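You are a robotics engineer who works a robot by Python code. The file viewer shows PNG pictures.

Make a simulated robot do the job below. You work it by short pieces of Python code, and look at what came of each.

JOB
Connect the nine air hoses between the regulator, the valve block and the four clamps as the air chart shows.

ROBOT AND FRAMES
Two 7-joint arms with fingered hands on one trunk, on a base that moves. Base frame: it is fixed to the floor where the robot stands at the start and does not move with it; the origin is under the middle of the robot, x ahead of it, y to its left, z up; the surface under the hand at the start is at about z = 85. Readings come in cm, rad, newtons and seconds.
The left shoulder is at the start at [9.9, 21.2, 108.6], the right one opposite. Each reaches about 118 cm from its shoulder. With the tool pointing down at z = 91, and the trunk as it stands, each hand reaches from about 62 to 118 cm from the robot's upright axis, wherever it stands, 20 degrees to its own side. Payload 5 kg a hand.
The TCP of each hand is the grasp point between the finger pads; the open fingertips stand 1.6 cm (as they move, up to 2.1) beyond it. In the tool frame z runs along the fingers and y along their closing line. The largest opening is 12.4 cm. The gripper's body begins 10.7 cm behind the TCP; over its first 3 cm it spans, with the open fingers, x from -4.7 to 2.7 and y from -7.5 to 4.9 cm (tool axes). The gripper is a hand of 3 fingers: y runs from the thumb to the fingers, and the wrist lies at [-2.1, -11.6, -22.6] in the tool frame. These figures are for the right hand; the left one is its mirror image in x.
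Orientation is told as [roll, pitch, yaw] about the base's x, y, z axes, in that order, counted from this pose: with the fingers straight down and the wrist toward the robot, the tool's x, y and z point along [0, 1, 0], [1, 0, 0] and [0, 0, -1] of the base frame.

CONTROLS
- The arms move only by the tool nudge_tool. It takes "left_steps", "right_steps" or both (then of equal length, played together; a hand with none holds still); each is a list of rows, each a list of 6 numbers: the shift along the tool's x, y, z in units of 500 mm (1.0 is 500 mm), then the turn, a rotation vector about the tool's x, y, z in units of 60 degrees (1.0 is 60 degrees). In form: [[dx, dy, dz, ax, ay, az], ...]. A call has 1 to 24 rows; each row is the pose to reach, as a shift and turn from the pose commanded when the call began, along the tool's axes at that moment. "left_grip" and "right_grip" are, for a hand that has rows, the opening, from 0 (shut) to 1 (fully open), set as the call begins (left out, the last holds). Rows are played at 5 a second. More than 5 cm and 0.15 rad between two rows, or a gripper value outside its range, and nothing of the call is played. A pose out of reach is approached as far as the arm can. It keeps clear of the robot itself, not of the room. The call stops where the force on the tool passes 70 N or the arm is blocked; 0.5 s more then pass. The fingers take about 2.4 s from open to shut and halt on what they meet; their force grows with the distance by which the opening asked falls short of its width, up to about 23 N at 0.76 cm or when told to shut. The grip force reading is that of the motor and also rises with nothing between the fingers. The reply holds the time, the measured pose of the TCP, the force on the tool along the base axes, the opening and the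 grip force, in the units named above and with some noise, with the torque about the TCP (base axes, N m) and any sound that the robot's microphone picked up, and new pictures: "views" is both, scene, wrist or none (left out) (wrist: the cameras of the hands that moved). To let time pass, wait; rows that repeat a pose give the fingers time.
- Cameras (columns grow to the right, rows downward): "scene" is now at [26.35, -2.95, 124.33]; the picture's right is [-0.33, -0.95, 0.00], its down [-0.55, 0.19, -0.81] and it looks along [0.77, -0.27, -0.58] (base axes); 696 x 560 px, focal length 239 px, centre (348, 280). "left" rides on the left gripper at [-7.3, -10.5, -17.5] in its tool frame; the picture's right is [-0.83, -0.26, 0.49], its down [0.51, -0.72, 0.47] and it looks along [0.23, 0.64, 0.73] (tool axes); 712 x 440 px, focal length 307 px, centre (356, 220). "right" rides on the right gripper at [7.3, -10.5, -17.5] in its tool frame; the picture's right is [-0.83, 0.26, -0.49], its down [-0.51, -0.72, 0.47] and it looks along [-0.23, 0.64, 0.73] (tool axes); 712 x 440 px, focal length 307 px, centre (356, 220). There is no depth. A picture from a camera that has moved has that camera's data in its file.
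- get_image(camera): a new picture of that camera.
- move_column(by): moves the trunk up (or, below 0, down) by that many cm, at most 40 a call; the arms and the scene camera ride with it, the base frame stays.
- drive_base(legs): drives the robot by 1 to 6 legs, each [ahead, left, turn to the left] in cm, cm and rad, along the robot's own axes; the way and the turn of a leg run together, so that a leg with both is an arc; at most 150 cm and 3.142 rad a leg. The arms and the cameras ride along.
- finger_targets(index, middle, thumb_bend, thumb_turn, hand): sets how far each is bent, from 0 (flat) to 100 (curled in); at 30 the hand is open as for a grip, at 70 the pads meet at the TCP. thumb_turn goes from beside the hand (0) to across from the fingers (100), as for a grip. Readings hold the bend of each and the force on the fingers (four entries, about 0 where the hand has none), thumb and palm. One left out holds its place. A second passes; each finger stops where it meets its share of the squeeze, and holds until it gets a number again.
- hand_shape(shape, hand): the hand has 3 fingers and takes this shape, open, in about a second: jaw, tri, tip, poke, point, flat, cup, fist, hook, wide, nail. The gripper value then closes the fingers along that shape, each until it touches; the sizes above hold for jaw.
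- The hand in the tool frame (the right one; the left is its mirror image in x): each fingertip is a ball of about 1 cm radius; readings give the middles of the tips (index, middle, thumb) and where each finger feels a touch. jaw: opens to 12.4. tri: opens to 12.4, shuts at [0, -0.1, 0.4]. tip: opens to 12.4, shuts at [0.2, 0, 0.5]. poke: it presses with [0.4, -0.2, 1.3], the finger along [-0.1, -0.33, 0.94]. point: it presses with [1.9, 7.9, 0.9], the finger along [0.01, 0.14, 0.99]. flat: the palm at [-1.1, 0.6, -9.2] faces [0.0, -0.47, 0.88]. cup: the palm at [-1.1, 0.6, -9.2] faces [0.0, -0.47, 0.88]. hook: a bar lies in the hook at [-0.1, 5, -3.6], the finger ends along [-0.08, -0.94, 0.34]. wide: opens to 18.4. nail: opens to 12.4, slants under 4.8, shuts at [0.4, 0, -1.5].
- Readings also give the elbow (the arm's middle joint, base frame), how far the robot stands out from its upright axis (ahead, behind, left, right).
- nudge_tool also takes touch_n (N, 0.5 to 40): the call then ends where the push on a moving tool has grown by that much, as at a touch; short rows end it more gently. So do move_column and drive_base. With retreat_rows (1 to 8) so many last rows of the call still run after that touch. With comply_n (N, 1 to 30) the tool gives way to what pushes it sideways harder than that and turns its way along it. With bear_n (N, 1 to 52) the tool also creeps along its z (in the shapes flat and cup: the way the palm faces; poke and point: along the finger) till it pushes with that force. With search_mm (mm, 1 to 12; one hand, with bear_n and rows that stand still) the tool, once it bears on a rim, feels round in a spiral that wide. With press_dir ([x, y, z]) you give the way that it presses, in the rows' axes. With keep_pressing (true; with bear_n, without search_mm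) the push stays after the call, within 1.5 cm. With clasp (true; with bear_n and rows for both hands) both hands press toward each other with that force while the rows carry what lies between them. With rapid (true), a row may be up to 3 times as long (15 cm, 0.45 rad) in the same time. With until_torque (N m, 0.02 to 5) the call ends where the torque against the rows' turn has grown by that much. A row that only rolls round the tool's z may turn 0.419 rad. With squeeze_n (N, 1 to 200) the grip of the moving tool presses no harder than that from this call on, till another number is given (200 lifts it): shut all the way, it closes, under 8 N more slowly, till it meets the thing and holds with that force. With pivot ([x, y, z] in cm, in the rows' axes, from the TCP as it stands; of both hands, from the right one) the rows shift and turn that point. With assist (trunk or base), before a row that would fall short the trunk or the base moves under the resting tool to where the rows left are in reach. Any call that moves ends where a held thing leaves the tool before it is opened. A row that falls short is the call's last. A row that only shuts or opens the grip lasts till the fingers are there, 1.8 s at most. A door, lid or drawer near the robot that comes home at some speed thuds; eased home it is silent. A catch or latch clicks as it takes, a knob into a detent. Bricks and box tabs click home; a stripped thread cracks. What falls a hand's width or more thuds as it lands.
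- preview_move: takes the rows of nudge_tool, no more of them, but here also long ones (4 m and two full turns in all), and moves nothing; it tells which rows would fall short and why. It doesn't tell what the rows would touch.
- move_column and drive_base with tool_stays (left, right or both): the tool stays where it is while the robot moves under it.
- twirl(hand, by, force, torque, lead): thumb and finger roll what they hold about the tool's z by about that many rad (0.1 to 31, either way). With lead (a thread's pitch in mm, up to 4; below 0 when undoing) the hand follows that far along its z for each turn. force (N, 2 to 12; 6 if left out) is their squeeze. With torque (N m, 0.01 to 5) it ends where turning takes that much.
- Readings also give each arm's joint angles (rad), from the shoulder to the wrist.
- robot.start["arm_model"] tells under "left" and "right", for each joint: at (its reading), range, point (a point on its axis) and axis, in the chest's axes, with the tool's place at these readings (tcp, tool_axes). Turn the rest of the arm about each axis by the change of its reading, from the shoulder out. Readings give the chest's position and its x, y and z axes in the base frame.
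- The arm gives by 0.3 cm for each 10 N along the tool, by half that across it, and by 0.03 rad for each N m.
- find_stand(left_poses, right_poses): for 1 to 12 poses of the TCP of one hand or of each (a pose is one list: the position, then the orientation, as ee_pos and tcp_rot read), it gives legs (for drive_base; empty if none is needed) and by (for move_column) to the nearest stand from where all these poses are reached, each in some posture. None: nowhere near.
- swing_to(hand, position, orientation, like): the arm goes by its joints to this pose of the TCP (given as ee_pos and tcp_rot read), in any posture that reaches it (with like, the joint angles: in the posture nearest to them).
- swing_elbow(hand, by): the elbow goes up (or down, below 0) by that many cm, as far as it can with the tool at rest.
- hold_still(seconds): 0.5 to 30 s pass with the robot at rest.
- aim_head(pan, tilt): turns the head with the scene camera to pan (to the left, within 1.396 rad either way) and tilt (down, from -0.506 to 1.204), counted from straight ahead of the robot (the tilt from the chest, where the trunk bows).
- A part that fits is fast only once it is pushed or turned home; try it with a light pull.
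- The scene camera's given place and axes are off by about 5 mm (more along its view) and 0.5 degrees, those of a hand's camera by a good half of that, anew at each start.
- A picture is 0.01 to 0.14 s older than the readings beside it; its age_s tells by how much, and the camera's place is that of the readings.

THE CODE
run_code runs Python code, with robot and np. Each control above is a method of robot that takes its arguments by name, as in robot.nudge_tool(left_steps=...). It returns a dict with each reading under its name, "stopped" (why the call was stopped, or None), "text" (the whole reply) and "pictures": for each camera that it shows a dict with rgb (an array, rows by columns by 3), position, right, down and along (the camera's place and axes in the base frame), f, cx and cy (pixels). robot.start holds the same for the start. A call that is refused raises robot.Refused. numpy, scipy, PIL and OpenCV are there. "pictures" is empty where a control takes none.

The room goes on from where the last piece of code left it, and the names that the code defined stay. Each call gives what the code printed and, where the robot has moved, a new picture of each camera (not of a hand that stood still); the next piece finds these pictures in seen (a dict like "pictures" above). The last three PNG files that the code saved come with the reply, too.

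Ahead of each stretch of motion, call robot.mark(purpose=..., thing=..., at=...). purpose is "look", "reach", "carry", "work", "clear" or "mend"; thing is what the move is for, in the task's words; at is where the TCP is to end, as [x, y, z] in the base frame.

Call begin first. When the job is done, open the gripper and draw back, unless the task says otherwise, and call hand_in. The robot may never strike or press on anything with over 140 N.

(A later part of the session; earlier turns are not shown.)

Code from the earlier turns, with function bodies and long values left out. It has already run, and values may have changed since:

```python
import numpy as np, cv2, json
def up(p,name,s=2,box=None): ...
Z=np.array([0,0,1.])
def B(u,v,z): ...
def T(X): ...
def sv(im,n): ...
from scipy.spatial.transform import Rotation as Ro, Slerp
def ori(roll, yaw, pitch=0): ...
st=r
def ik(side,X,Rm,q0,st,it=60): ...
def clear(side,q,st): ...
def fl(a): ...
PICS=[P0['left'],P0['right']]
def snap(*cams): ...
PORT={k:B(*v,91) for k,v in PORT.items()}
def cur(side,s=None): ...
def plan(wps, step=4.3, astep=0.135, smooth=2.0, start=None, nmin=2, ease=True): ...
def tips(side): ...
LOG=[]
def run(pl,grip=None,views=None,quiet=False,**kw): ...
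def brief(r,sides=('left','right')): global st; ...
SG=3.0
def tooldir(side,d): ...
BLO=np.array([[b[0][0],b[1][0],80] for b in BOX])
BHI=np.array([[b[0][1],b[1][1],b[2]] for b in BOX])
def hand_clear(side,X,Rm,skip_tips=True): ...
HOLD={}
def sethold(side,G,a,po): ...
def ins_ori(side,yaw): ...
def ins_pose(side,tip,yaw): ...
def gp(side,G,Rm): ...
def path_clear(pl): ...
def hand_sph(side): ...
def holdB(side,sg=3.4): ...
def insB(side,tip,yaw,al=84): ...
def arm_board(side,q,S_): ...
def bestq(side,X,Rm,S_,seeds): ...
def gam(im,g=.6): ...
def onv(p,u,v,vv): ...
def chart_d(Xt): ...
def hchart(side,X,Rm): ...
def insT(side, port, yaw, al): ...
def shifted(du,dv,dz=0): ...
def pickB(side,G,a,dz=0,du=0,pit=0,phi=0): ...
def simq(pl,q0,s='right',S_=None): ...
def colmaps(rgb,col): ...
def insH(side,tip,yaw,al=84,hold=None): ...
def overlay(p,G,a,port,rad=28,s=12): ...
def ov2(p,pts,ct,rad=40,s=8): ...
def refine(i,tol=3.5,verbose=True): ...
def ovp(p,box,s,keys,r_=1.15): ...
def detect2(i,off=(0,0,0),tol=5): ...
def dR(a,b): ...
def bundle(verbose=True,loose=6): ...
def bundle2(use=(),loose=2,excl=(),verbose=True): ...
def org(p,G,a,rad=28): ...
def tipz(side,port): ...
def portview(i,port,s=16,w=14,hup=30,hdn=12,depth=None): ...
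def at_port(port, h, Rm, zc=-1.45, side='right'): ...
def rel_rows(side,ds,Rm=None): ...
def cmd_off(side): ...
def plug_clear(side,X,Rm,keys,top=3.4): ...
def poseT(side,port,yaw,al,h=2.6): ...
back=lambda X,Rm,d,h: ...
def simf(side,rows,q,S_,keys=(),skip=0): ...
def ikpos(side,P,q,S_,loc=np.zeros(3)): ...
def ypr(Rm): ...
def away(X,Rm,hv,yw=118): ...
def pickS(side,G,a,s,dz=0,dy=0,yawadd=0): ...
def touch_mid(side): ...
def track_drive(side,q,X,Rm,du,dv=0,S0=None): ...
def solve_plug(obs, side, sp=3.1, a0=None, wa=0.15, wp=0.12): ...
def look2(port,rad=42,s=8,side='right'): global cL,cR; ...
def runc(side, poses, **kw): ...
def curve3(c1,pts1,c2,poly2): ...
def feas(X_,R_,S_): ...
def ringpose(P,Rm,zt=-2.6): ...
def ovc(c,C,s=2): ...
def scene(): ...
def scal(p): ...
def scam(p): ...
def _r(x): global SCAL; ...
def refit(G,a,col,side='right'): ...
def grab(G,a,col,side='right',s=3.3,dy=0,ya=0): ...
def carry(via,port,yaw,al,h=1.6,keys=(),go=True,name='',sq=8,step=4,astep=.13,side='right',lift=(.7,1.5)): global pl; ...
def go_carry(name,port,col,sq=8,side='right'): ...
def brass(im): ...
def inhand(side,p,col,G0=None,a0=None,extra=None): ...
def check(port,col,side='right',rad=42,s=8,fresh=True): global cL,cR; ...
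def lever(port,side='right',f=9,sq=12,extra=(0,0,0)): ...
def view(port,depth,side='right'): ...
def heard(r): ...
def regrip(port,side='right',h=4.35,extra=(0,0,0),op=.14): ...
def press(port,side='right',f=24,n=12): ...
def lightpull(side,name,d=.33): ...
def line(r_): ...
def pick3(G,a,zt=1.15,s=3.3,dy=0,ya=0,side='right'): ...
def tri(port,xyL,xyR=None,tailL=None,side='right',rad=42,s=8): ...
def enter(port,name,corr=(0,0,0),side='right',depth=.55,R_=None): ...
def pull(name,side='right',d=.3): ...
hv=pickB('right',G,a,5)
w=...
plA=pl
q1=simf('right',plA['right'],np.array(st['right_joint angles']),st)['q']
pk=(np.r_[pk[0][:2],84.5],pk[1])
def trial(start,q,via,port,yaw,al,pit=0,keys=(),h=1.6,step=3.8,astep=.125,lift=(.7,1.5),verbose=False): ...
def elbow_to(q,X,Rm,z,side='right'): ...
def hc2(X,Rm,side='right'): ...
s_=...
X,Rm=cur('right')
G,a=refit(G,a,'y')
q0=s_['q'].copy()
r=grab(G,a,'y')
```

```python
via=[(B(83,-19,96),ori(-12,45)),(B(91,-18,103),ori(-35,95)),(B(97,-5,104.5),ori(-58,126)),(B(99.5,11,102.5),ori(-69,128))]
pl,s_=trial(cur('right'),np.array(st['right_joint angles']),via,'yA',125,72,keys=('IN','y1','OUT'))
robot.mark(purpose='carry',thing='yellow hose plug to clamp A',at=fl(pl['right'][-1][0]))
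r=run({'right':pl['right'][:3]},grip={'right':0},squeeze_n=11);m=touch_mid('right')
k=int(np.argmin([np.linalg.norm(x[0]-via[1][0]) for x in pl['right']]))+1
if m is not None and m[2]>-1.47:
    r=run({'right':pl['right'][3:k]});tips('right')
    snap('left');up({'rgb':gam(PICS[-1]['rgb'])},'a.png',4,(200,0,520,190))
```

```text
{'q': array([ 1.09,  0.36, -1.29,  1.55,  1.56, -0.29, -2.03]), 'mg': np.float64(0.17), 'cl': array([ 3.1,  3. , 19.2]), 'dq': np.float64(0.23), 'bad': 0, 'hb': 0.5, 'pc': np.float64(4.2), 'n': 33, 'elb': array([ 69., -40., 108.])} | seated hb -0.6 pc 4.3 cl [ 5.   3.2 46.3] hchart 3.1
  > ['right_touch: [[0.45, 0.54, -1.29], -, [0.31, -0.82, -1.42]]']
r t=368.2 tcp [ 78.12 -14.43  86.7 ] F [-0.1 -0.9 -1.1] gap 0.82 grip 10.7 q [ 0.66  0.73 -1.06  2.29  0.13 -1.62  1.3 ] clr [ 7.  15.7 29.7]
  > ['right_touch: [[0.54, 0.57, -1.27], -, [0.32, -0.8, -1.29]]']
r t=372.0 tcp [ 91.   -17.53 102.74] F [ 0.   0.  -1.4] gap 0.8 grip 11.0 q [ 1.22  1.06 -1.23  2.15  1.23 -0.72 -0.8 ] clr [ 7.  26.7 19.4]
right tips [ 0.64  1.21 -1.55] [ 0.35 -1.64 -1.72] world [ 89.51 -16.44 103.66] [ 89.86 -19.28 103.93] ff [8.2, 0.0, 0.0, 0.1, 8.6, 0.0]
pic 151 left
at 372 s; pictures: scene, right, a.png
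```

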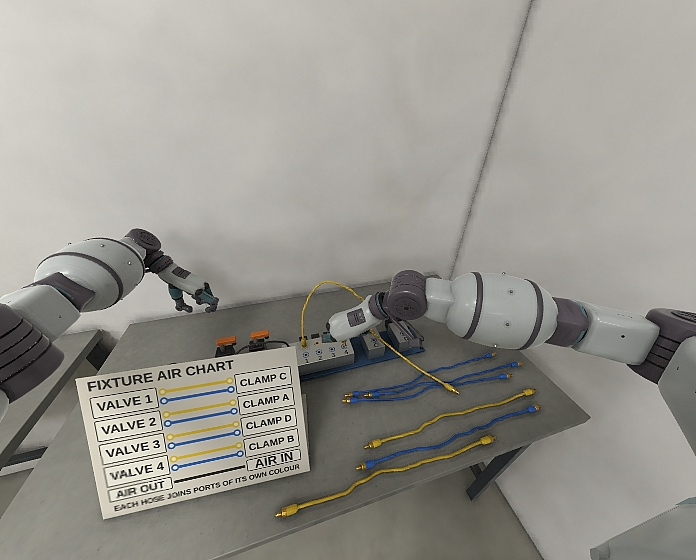

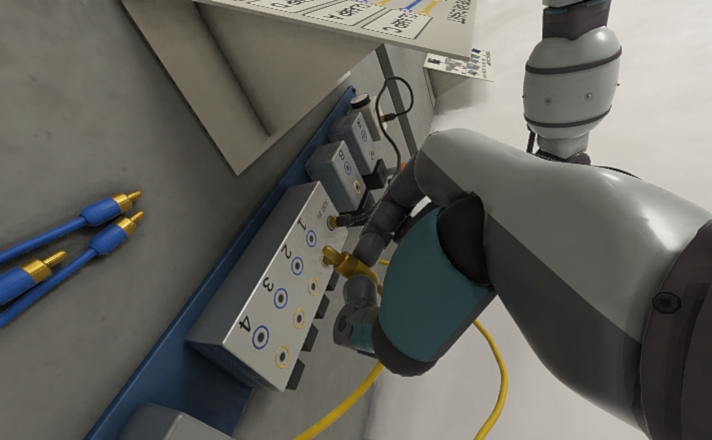

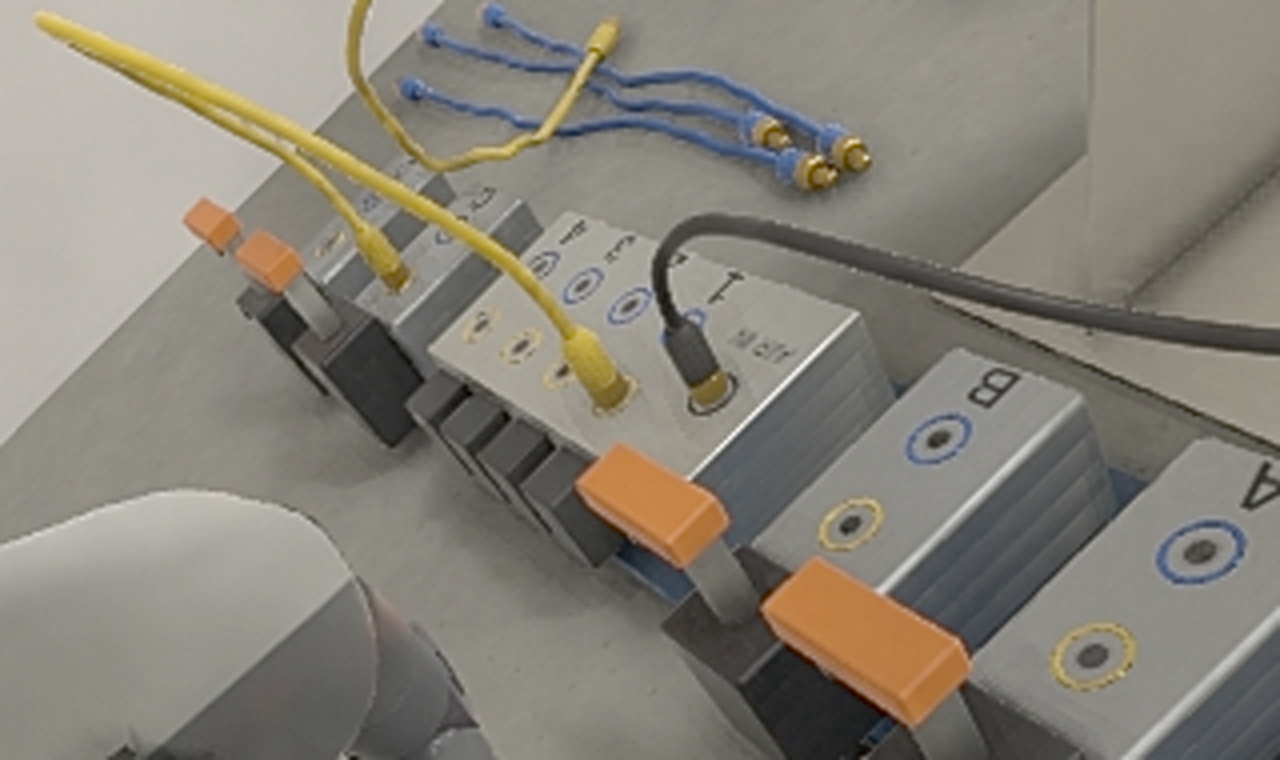

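```python
g,aa=HOLD['right'];RI=ori(-72,125);XI=PORT['yA']+Z*2.0-RI@(g+aa*SG)
pl=plan({'right':[(B(97.5,-6,104.5),ori(-56,127)),(B(100,9,103),ori(-68,131)),(XI+Z*1.5,ori(-72,127)),(XI,RI)]},step=3.5,astep=.12)
q=np.array(st['right_joint angles'])
for x in pl['right']:
    s3=simf('right',[x],q,st,('IN','y1'));q=s3['q'];print(T(x[0]).round(1),q,s3['cl'][:2],s3['hb'],s3['pc'])
```

```text
[ 91.3 -17.  102.8] [ 1.22  1.05 -1.23  2.13  1.24 -0.7  -0.84] [ 6.8 26.4] 9.0 9
[ 92.1 -15.5 103. ] [ 1.22  1.03 -1.24  2.11  1.3  -0.66 -0.97] [ 6.1 25.8] 9.0 9
[ 93.3 -13.5 103.4] [ 1.23  1.   -1.25  2.07  1.41 -0.62 -1.16] [ 5.3 24.8] 9.0 9
[ 94.4 -11.5 103.7] [ 1.23  0.96 -1.24  2.02  1.53 -0.6  -1.37] [ 4.7 23.9] 9.0 9
[ 95.6  -9.4 104. ] [ 1.21  0.92 -1.23  1.97  1.66 -0.61 -1.59] [ 4.5 23. ] 9.0 9
[ 96.7  -7.4 104.3] [ 1.2   0.87 -1.19  1.91  1.77 -0.64 -1.8 ] [ 4.6 22.1] 9.0 9
[ 97.6  -4.8 104.3] [ 1.18  0.82 -1.17  1.87  1.82 -0.65 -1.93] [ 4.6 20.5] 9.0 9
[ 98.2  -1.5 104.1] [ 1.17  0.76 -1.17  1.84  1.82 -0.63 -1.98] [ 3.9 17.9] 9.0 8.4
[ 98.8   1.9 103.7] [ 1.15  0.7  -1.18  1.81  1.8  -0.59 -2.01] [ 4.2 15.2] 9.0 8.3
[ 99.4   5.3 103.4] [ 1.14  0.63 -1.18  1.77  1.79 -0.56 -2.06] [ 4.7 12.5] 7.9 8.6
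[ 99.9   8.7 102.8] [ 1.13  0.57 -1.18  1.73  1.77 -0.53 -2.1 ] [ 5.3 10. ] 6.7 8.8
[100.4  11.8 101.6] [ 1.12  0.51 -1.2   1.69  1.74 -0.49 -2.11] [6.  7.6] 5.4 7.6
[100.7  15.  100.1] [ 1.11  0.45 -1.22  1.64  1.69 -0.43 -2.1 ] [5.4 5.7] 3.9 5.3
[101.1  17.9  98.5] [ 1.1   0.4  -1.25  1.6   1.63 -0.38 -2.08] [5.5 4.4] 2.2 3.7
[101.3  19.5  97. ] [ 1.09  0.36 -1.27  1.56  1.58 -0.33 -2.04] [5.8 3.2] 1.0 3.9
[101.3  19.8  96.3] [ 1.09  0.36 -1.28  1.56  1.54 -0.3  -2.01] [5.8 2.9] 0.6 4.3
at 372 s; pictures: none, as the robot has not moved
```

```python
p0=scene()
r=run(pl);tips('right');print('torque',T(np.array(r['right_torque'])));check('yA','y')
```

```text
> ['right_touch: [[0.62, 0.48, -1.34], -, [0.35, -0.75, -1.39]]']
r t=375.8 tcp [101.23  19.79  96.18] F [-2.2 -1.   0.8] gap 0.78 grip 10.7 q [ 1.08  0.36 -1.28  1.56  1.54 -0.3  -2.02] clr [ 5.6  2.9 46. ]
right tips [ 0.64  1.21 -1.55] [ 0.35 -1.64 -1.72] world [99.17 19.82 96.03] [100.75  17.45  96.38] ff [9.3, 0.0, 0.0, 0.0, 12.2, 0.1]
torque [-0.03 -0.05 -0.1 ]
pic 152 left
pic 153 right
inhand G [ 0.72 -0.18 -1.25] a [ 1.    0.03 -0.04] tip [ 3.71 -0.08 -1.38] touch [ 0.48 -0.14 -1.36] cost 0.80
own tip-port [-0.26  0.21  2.01] [-0.3  -0.18 -0.94]
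at 376 s; pictures: scene, right, a.png, b.png
```

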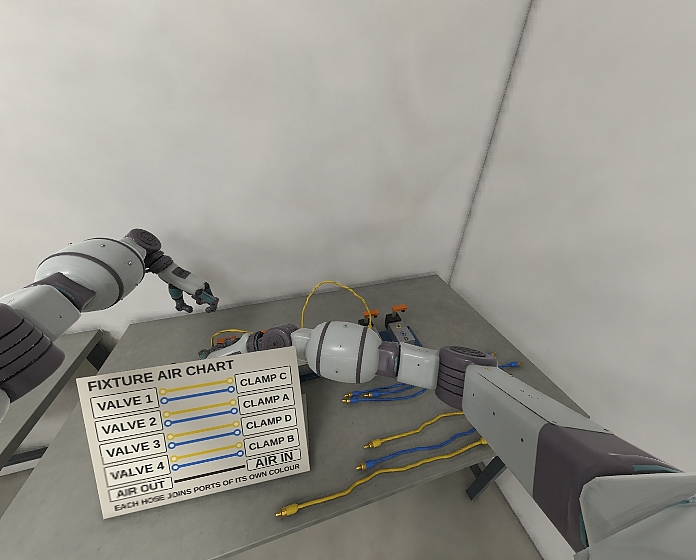

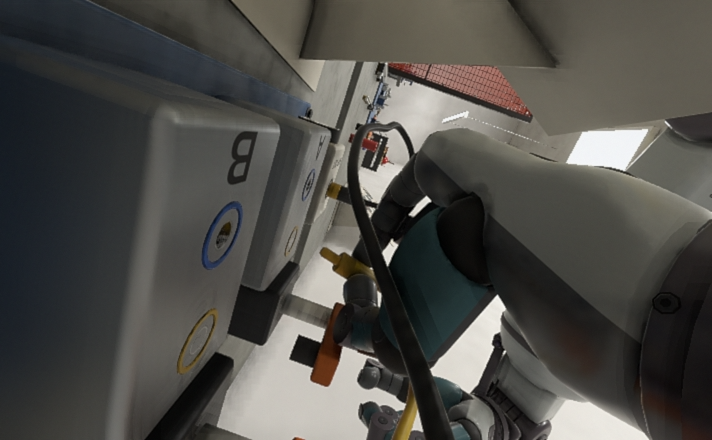

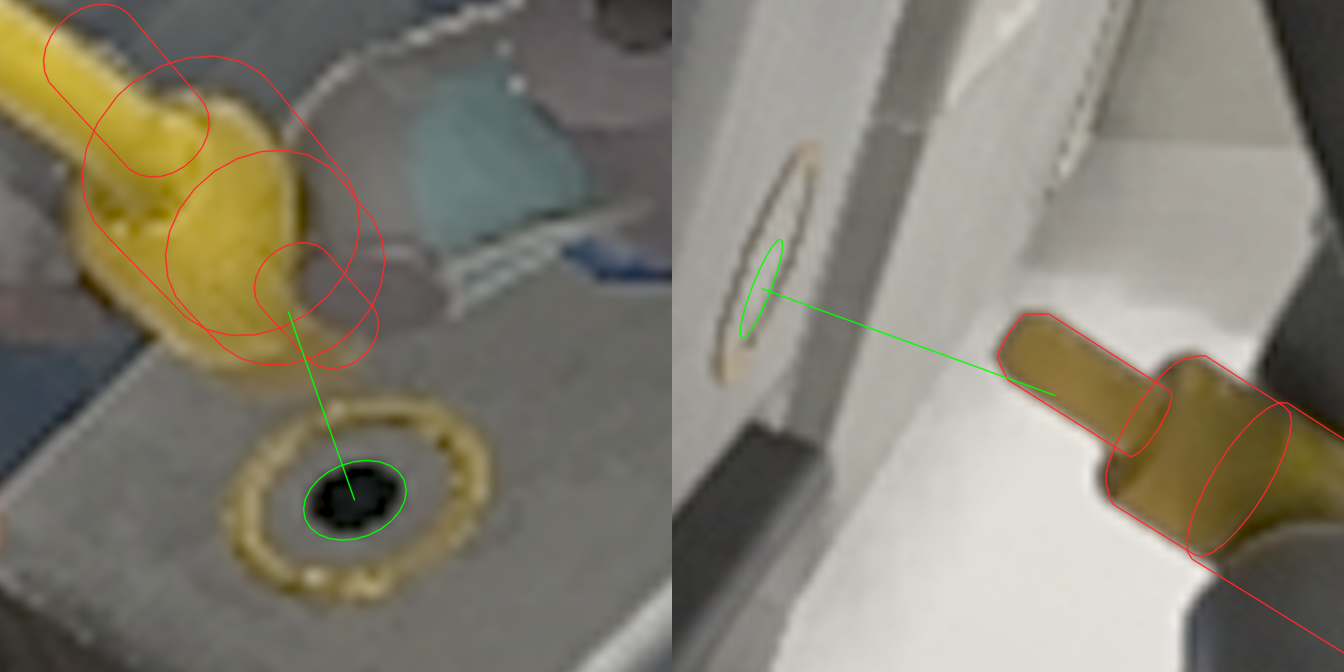

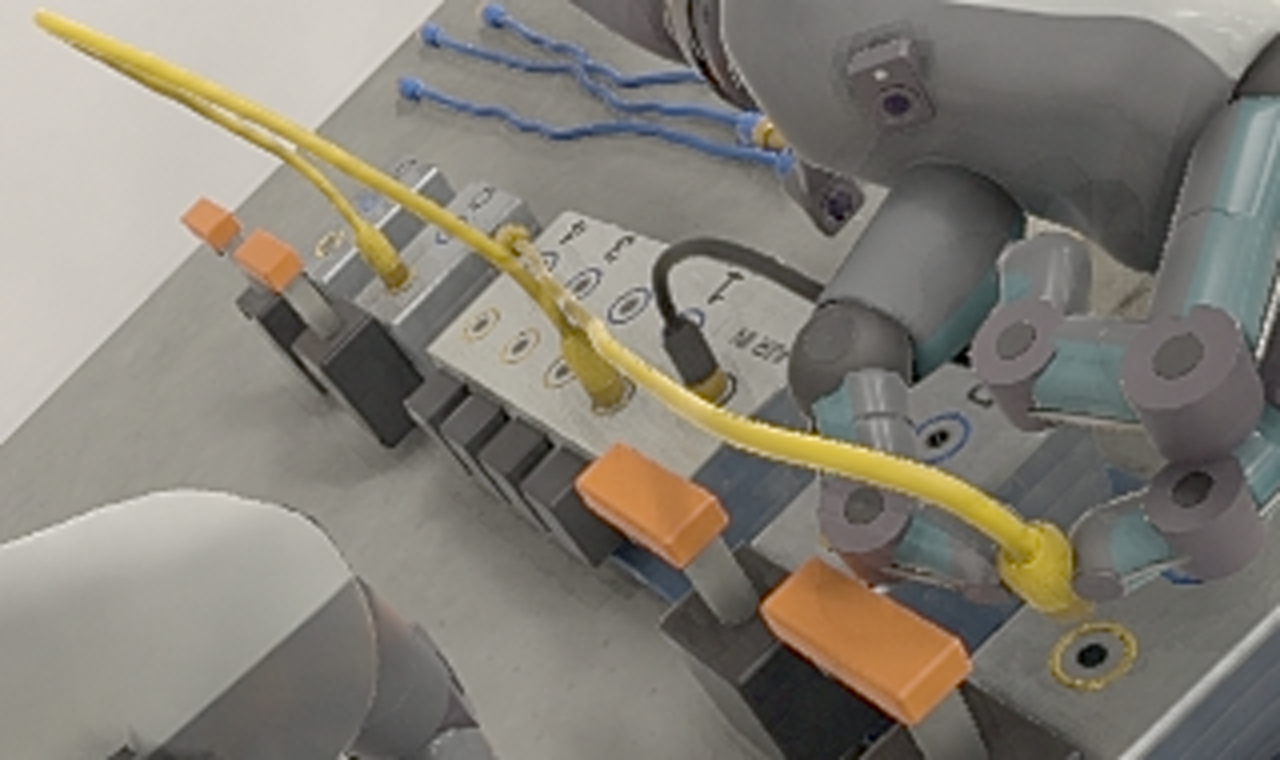

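```python
d=enter('yA','yellow hose plug into clamp A',corr=(.08,.05,0),depth=.5);print(line(st));look2('yA',28,12);X,Rm=cur('right');print(hand_clear('right',X,Rm))
```

```text
STOPPED: stopped in row 2 (right hand): the force on the tool changed by as much as was asked; the commanded pose now lies on the row's line, as far along as the tool got
  > ['right_touch: [[0.6, 0.65, -1.32], -, [0.33, -0.81, -1.38]]']
r t=377.2 tcp [101.21  19.64  96.15] F [-1.7  0.8  0.7] gap 0.72 grip 11.1 q [ 1.08  0.36 -1.28  1.56  1.53 -0.3  -2.01] clr [ 5.6  3.  45.8]
  tip-port [-0.3   0.07  1.99]
F [-1.69  0.8   0.7 ] acts at [106.47  11.88  94.3 ]
pic 154 left
pic 155 right
model tip-port [-0.3   0.07  1.99] [-0.3  -0.18 -0.94]
(0.7, 9, 4)
at 378 s; pictures: scene, a.png
```

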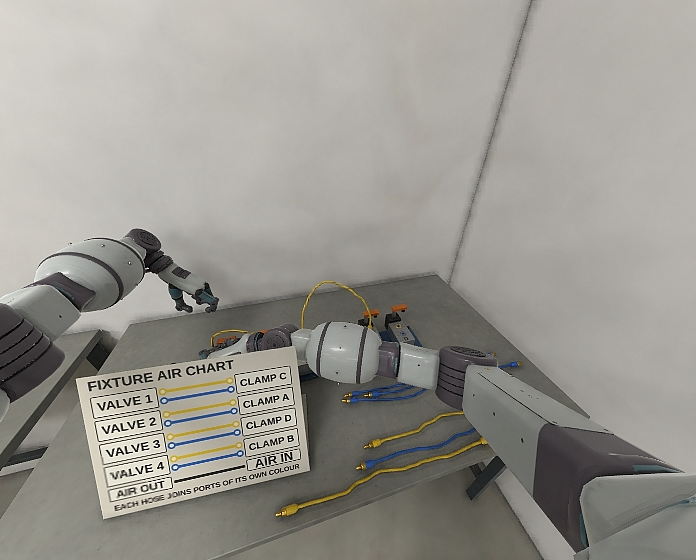

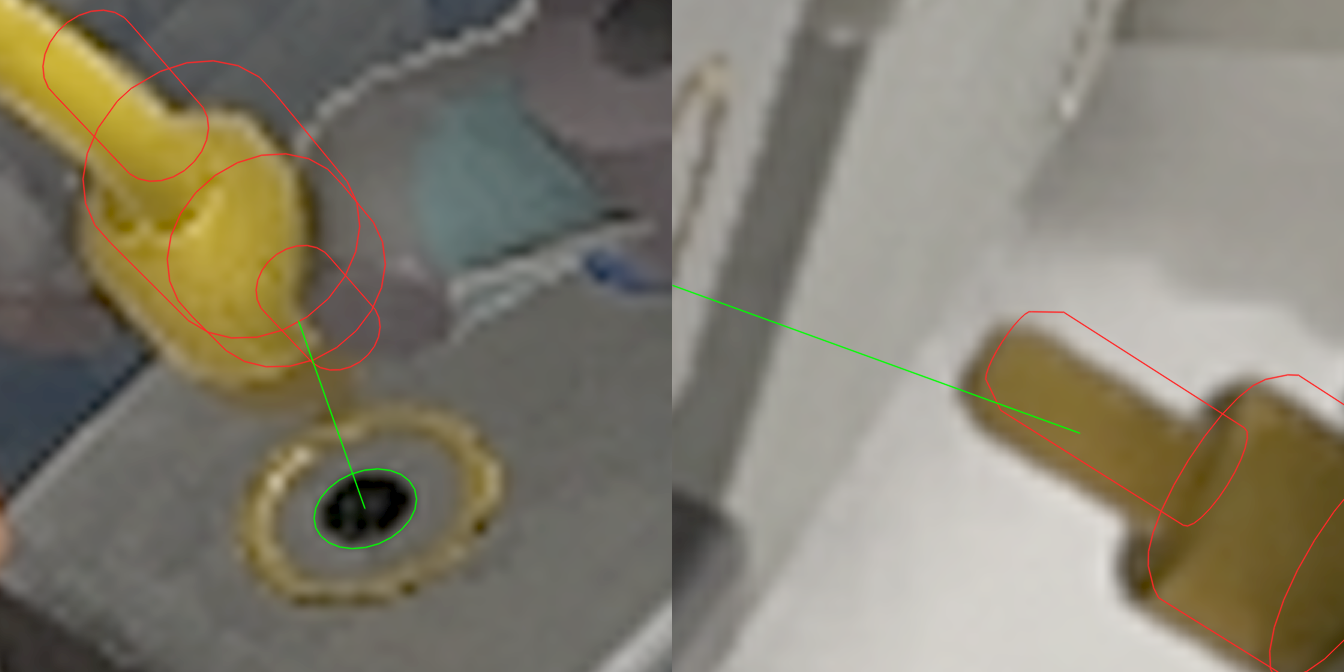

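```python
check('yA','y',fresh=False)
X,Rm=cur('right');g,aa=HOLD['right'];tp=g+aa*SG;q0=np.array(st['right_joint angles'])
def sphd(X_,R_,i,box=None):
    H=hand_sph('right')[i];c=T(X_+R_@H[:3]);d=np.linalg.norm(np.maximum(np.maximum(BLO-c,c-BHI),0),axis=1)-H[3];return d.min() if box is None else d[box]
print('knuckle now',sphd(X,Rm,9,4),T(X+Rm@hand_sph('right')[9,:3]))
res=[]
for yw in(119,121,123,125):
  for al in(74,77,80,83):
    for pit in(-3,0,3,6):
        R_=ori(-al,yw,pit);a_=R_@aa;X1=PORT['yA']+a_*.15-R_@tp;X2=at_port('yA',2.5,R_,-1.3)[0]
        S_=Slerp([0,1],Ro.from_matrix([Rm,R_]));s3=simf('right',[(X+(X1-X)*t,S_(t).as_matrix()) for t in(.25,.5,.75,1)]+[(X2,R_)],q0,st,('IN',),3)
        res.append((yw,al,pit,np.degrees(np.arccos(-a_[2])),sphd(X1,R_,9,4),min(sphd(X1,R_,17),sphd(X2,R_,17)),min(hc2(X1,R_)[3],hc2(X2,R_)[3]),s3['cl'][1],s3['q'][5],s3['dq'],sphd(X2,R_,1)))
res=np.array(res);ok=(res[:,4]>.75)&(res[:,5]>-.1);print('yaw al pit tilt knuckle camera handchart armchart J6 dq index');print(res[ok].round(2))
```

```text
inhand G [ 0.76 -0.15 -1.15] a [ 1.   -0.   -0.01] tip [ 3.76 -0.15 -1.17] touch [ 0.46 -0.08 -1.35] cost 0.96
own tip-port [-0.11  0.12  1.88] [-0.25 -0.18 -0.95]
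knuckle now 0.7187517055761075 [100.95  14.47  97.09]
yaw al pit tilt knuckle camera handchart armchart J6 dq index
[[119.    74.    -3.    16.58   0.92   1.11   2.4    2.6   -0.2    0.07   1.83]
 [119.    74.     0.    16.32   1.02   1.25   2.2    2.    -0.26   0.1    1.67]
 [119.    74.     3.    16.59   1.12   1.49   1.9    1.4   -0.3    0.14   1.5 ]
 [119.    74.     6.    17.36   1.23   1.82   1.7    0.7   -0.35   0.16   1.34]
 [119.    77.    -3.    13.64   1.1    1.14   1.9    2.8   -0.14   0.04   1.75]
 [119.    77.     0.    13.32   1.2    1.14   1.7    2.2   -0.2    0.09   1.59]
 [119.    77.     3.    13.65   1.3    1.2    1.5    1.6   -0.25   0.12   1.43]
 [119.    77.     6.    14.59   1.41   1.38   1.3    1.    -0.29   0.15   1.26]
 [119.    80.    -3.    10.74   1.28   1.16   1.5    2.9   -0.12   0.11   1.68]
 [119.    80.     0.    10.32   1.38   1.12   1.3    2.5   -0.13   0.06   1.51]
 [119.    80.     3.    10.74   1.48   1.11   1.2    1.9   -0.18   0.11   1.35]
 [119.    80.     6.    11.93   1.58   1.11   1.     1.3   -0.24   0.14   1.19]
 [119.    83.    -3.     7.9    1.46   0.99   1.1    2.5   -0.19   0.18   1.6 ]
 [119.    83.     0.     7.32   1.55   1.08   1.     2.8   -0.08   0.12   1.43]
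 [119.    83.     3.     7.91   1.65   1.03   0.9    2.2   -0.1    0.08   1.27]
 [119.    83.     6.     9.46   1.75   1.     0.7    1.6   -0.17   0.12   1.11]
 [121.    74.    -3.    16.58   0.78   0.46   3.1    3.2   -0.2    0.02   1.83]
 [121.    74.     0.    16.32   0.88   0.63   2.9    2.7   -0.22   0.05   1.67]
 [121.    74.     3.    16.59   0.99   0.92   2.7    2.    -0.27   0.09   1.5 ]
 [121.    74.     6.    17.36   1.11   1.3    2.4    1.4   -0.31   0.12   1.34]
 [121.    77.    -3.    13.64   0.96   0.49   2.7    3.2   -0.19   0.07   1.75]
 [121.    77.     0.    13.32   1.06   0.48   2.5    2.9   -0.17   0.03   1.59]
 [121.    77.     3.    13.65   1.17   0.56   2.3    2.3   -0.21   0.08   1.43]
 [121.    77.     6.    14.59   1.28   0.77   2.1    1.7   -0.26   0.11   1.26]
 [121.    80.    -3.    10.74   1.13   0.5    2.3    3.1   -0.22   0.13   1.68]
 [121.    80.     0.    10.32   1.23   0.47   2.1    3.    -0.16   0.09   1.51]
 [121.    80.     3.    10.74   1.34   0.45   2.     2.6   -0.14   0.04   1.35]
 [121.    80.     6.    11.93   1.45   0.46   1.8    2.    -0.19   0.1    1.19]
 [121.    83.    -3.     7.9    1.3    0.49   1.9    2.8   -0.26   0.17   1.6 ]
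 [121.    83.     0.     7.32   1.4    0.42   1.8    2.9   -0.21   0.16   1.43]
 [121.    83.     3.     7.91   1.51   0.37   1.7    2.8   -0.14   0.13   1.27]
 [121.    83.     6.     9.46   1.61   0.34   1.5    2.4   -0.11   0.06   1.11]
 [123.    74.     3.    16.59   0.86   0.42   3.4    2.6   -0.25   0.04   1.5 ]
 [123.    74.     6.    17.36   0.98   0.82   3.2    2.    -0.28   0.08   1.34]
 [123.    77.     3.    13.65   1.03  -0.05   3.1    2.9   -0.21   0.02   1.43]
 [123.    77.     6.    14.59   1.15   0.22   2.8    2.3   -0.23   0.07   1.26]
 [125.    74.     6.    17.36   0.86   0.32   3.9    2.6   -0.28   0.04   1.34]]
at 378 s; pictures: a.png, b.png
```

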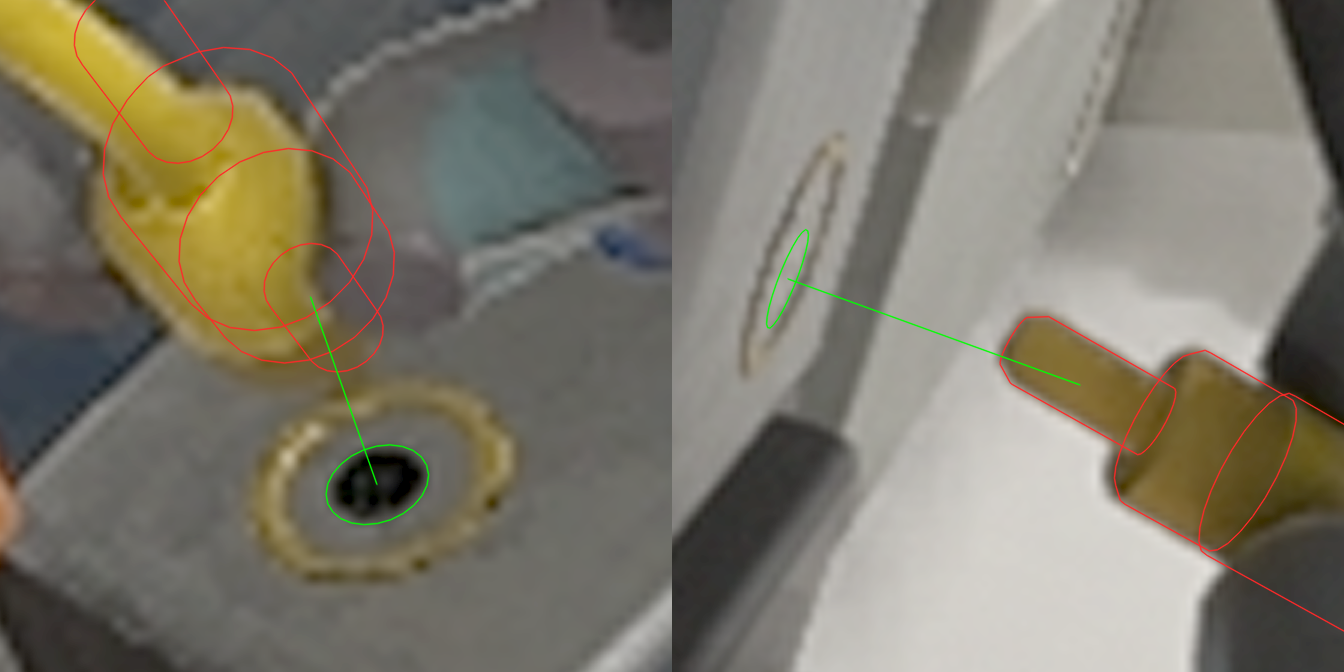

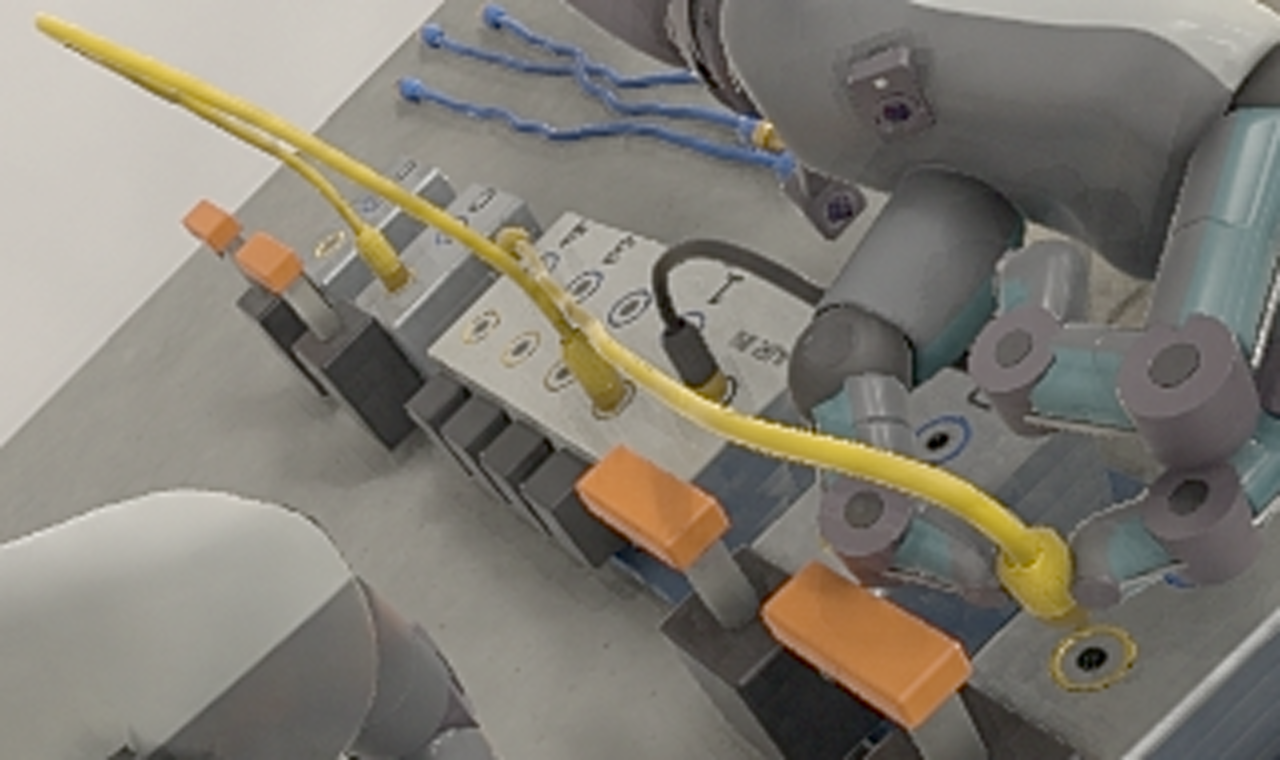

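```python
tip=X+Rm@tp;P=PORT['yA']-B(.05,.03,0)
seq=[(123,73,B(-.3,0,1.85)),(121,75,B(-.2,0,1.7)),(121,78,B(-.1,0,1.3)),(121,80,B(0,0,.8)),(121,80,B(0,0,.6))]
rows=[(P+d_-ori(-al,yw)@tp,ori(-al,yw)) for yw,al,d_ in seq];q=q0
for x in rows:
    s3=simf('right',[x],q,st);q=s3['q'];print(round(sphd(*x,9,4),2),round(sphd(*x,17),2),s3['cl'],q)
r=runc('right',rows,touch_n=6);print(line(r));tips('right');check('yA','y')
```

```text
1.08 1.98 [ 4.6  2.7 45.5] [ 1.07  0.37 -1.29  1.58  1.4  -0.26 -1.88]
1.2 1.72 [ 3.6  2.4 45.6] [ 1.03  0.36 -1.26  1.6   1.27 -0.23 -1.8 ]
1.24 0.88 [ 3.   2.8 45.1] [ 1.05  0.38 -1.32  1.59  1.35 -0.15 -1.9 ]
1.26 0.49 [ 2.6  3.3 44.5] [ 1.12  0.39 -1.44  1.58  1.54 -0.03 -2.04]
1.26 0.49 [ 2.6  3.2 44.7] [ 1.1   0.39 -1.41  1.57  1.61 -0.04 -2.13]
  > ['right_touch: [[0.66, 0.52, -1.31], -, [0.3, -0.82, -1.41]]']
r t=379.7 tcp [100.88  19.11  95.21] F [ 0.1  0.1 -0.7] gap 0.76 grip 11.3 q [ 1.05  0.38 -1.34  1.57  1.66 -0.09 -2.23] clr [ 2.7  3.2 45. ]
F [ 0.12  0.08 -0.7 ] acts at [103.38  17.65  94.3 ]
right tips [ 0.55  1.18 -1.42] [ 0.35 -1.64 -1.72] world [99.   19.35 94.91] [100.23  16.8   95.15] ff [9.2, 0.1, 0.1, 0.0, 10.0, 0.0]
pic 156 left
pic 157 right
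inhand G [ 0.82 -0.29 -1.17] a [1.   0.01 0.03] tip [ 3.82 -0.25 -1.08] touch [ 0.48 -0.15 -1.36] cost 1.32
own tip-port [-0.01 -0.07  0.58] [-0.13 -0.06 -0.99]
at 380 s; pictures: scene, right, a.png, b.png
```

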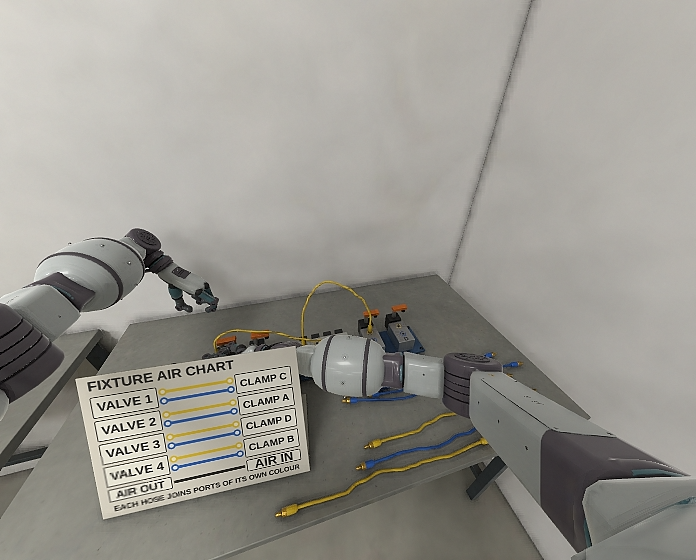

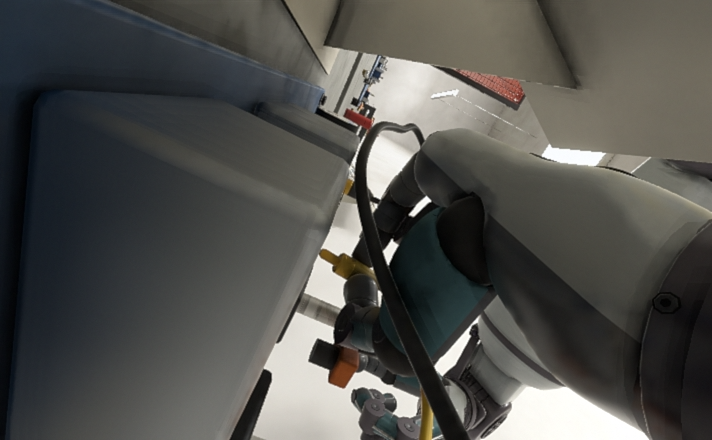

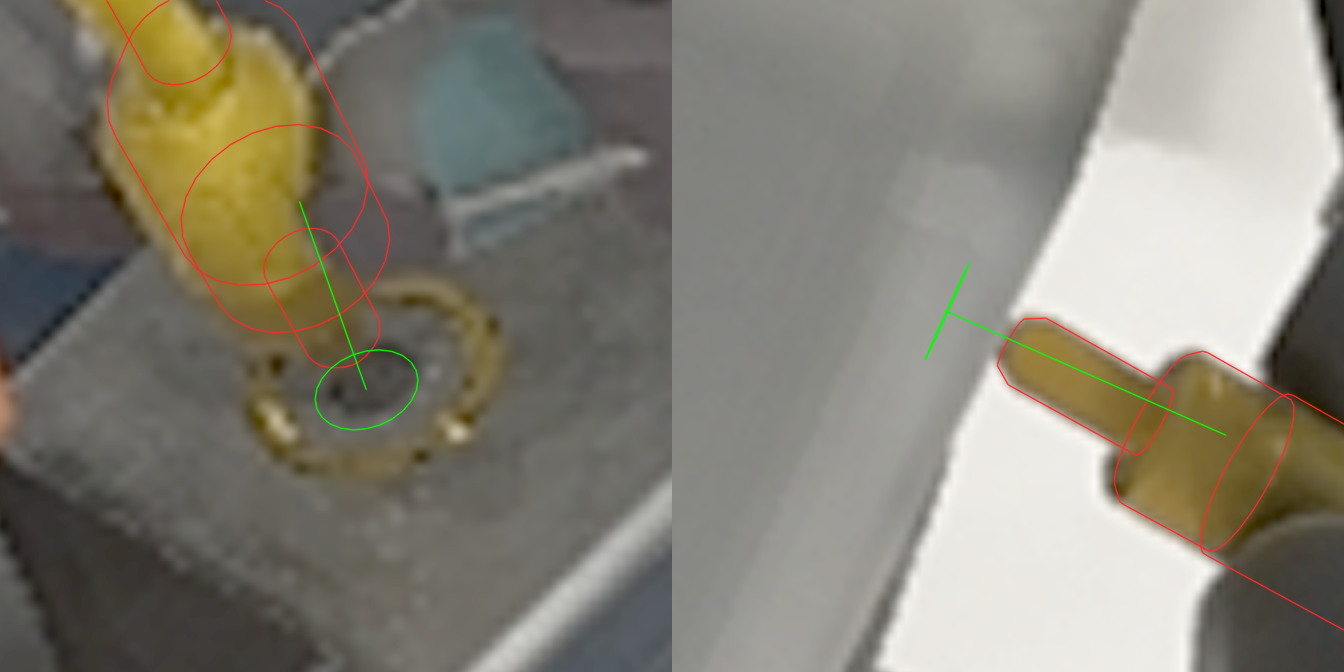

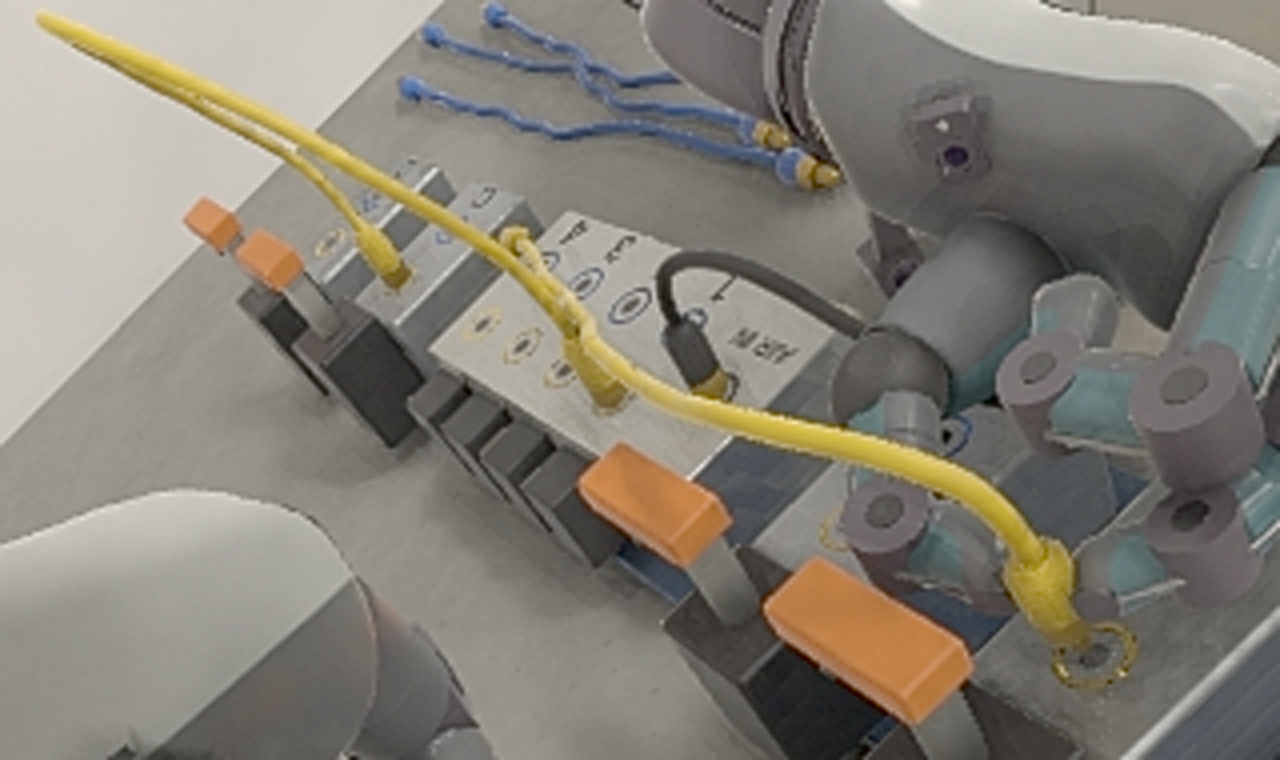

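```python
d=enter('yA','yellow hose plug into clamp A',corr=(.05,0,0),depth=.7);print(line(st))
def tocatch(port,extra=(-.15,.1,0),f=11,side='right'):
    X,Rm=cur(side);d=PORT[port]-(X+Rm@touch_mid(side))+B(*extra);d[2]=0;off=cmd_off(side);off[2]=0;d=d-off;print('lever by',T(d))
    n=max(2,int(np.linalg.norm(d)/.2));big=np.linalg.norm(d)>.6
    if big: run(rel_rows(side,[d*k/n for k in range(1,n)]),bear_n=4,press_dir=tooldir(side,-Z),quiet=True);d=d/n;n=1
    r=run(rel_rows(side,[d*min(1,k/n) for k in range(1,n+5)]),grip={side:0},squeeze_n=18,bear_n=f,press_dir=tooldir(side,-Z));tips(side)
    X,Rm=cur(side);print('pinch-port',T(X+Rm@touch_mid(side)-PORT[port]),line(r),heard(r))
if d[2]<-.3: tocatch('yA')
view('yA',.85)
```

```text
STOPPED: stopped in row 6 (right hand): the force on the tool changed by as much as was asked; the commanded pose now lies on the row's line, as far along as the tool got
  > ['right_touch: [[0.46, 0.53, -1.29], -, [0.18, -0.85, -1.31]]']
r t=381.7 tcp [100.81  19.16  94.17] F [-1.3 -0.2  1.6] gap 0.76 grip 11.0 q [ 1.    0.37 -1.29  1.56  1.68 -0.13 -2.3 ] clr [ 2.4  3.2 45.5]
  tip-port [-0.08 -0.01 -0.46]
F [-1.25 -0.19  1.6 ] acts at [98.06 18.19 94.3 ]
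lever by [-0.42 -0.16  0.  ]
  > ['right_mean force: [-0.59, 1.07, 7.42]', 'right_touch: [[0.61, 0.57, -1.3], -, [0.4, -0.69, -1.26]]']
r t=383.2 tcp [100.34  18.93  93.84] F [-0.6 -0.1  8.3] gap 0.56 grip 18.7 q [ 0.98  0.36 -1.27  1.56  1.69 -0.14 -2.32] clr [ 2.   3.1 45.5]
right tips [ 0.74  1.16 -1.37] [ 0.2  -1.37 -1.67] world [98.47 19.16 93.35] [99.61 16.89 93.92] ff [15.8, 0.1, 0.1, 0.1, 15.2, 0.1]
pinch-port [-0.35  0.09  2.51] F [-0.63 -0.1   8.3 ] acts at [98.78 18.56 94.3 ] []
pic 158 left
pic 159 right
model tip-port [ 0.    0.   -0.85] [ 0.  0. -1.]
at 383 s; pictures: scene, right, a.png
```

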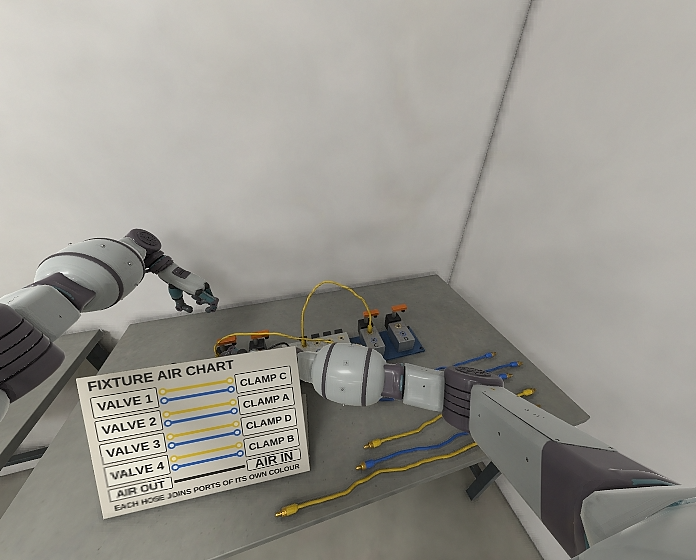

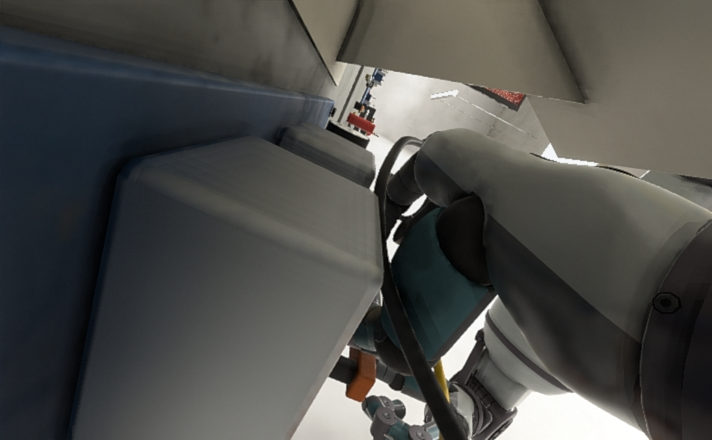

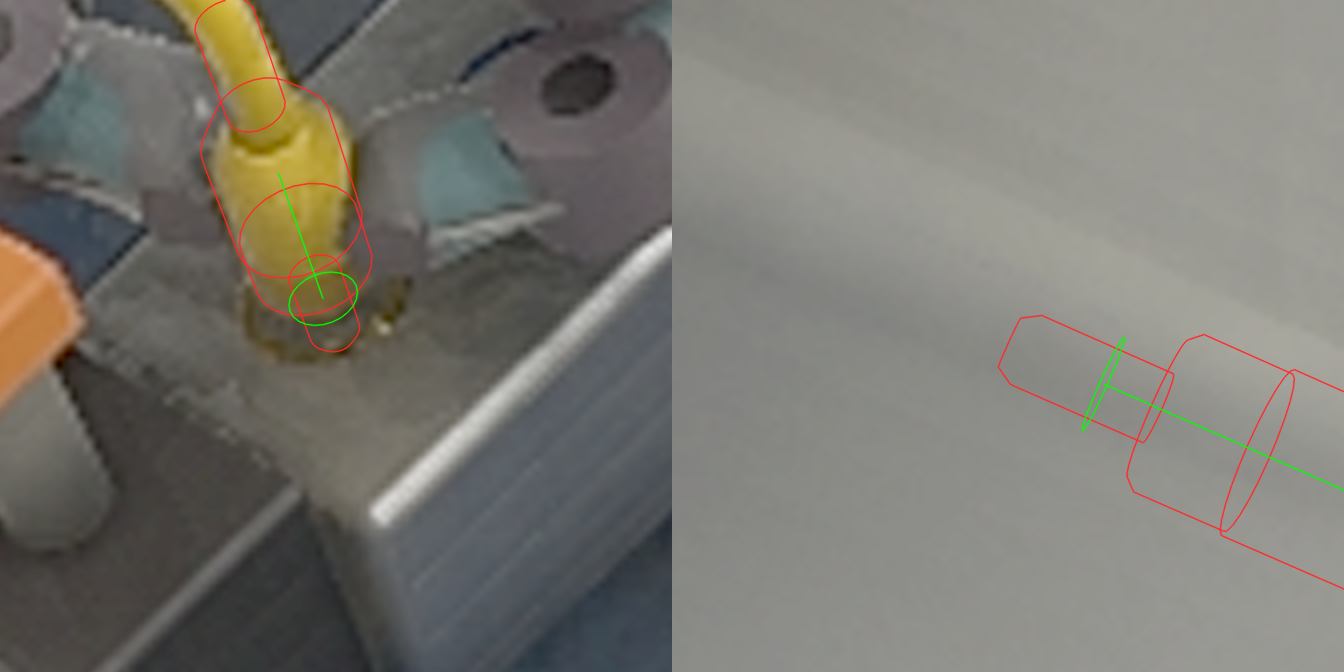

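```python
r=regrip('yA',extra=(-.15,0,0),op=.13)
ok=press('yA',n=9);print(ok,line(st));view('yA',1.25)
```

```text
r t=384.7 tcp [100.65  19.04  95.6 ] F [-0.6 -0.1 -0.8] gap 1.69 grip 0.0 q [ 1.07  0.39 -1.37  1.59  1.55 -0.07 -2.1 ] clr [ 2.5  3.3 44.5]
  > ['right_mean force: [-3.74, 0.22, 23.2]', 'right_touch: [[0.83, 0.41, -1.25], -, [0.62, -0.58, -1.29]]', 'heard: snap']
r t=388.2 tcp [100.62  19.03  94.78] F [-4.8  0.4 24.2] gap 0.18 grip 20.0 q [ 1.    0.37 -1.29  1.57  1.67 -0.13 -2.27] clr [ 2.3  3.1 45.2]
right tips [ 0.62  1.03 -1.54] [-0.02 -1.2  -1.75] world [98.69 19.07 94.43] [99.77 17.11 95.09] ff [22.1, 0.0, 0.0, 0.1, 14.2, 0.1]
pinch-port [-0.08  0.16  3.23]
True F [-4.8   0.42 24.2 ] acts at [99.2  18.52 94.3 ]
pic 160 left
pic 161 right
model tip-port [ 0.    0.   -1.25] [-0. -0. -1.]
at 388 s; pictures: scene, right, a.png
```

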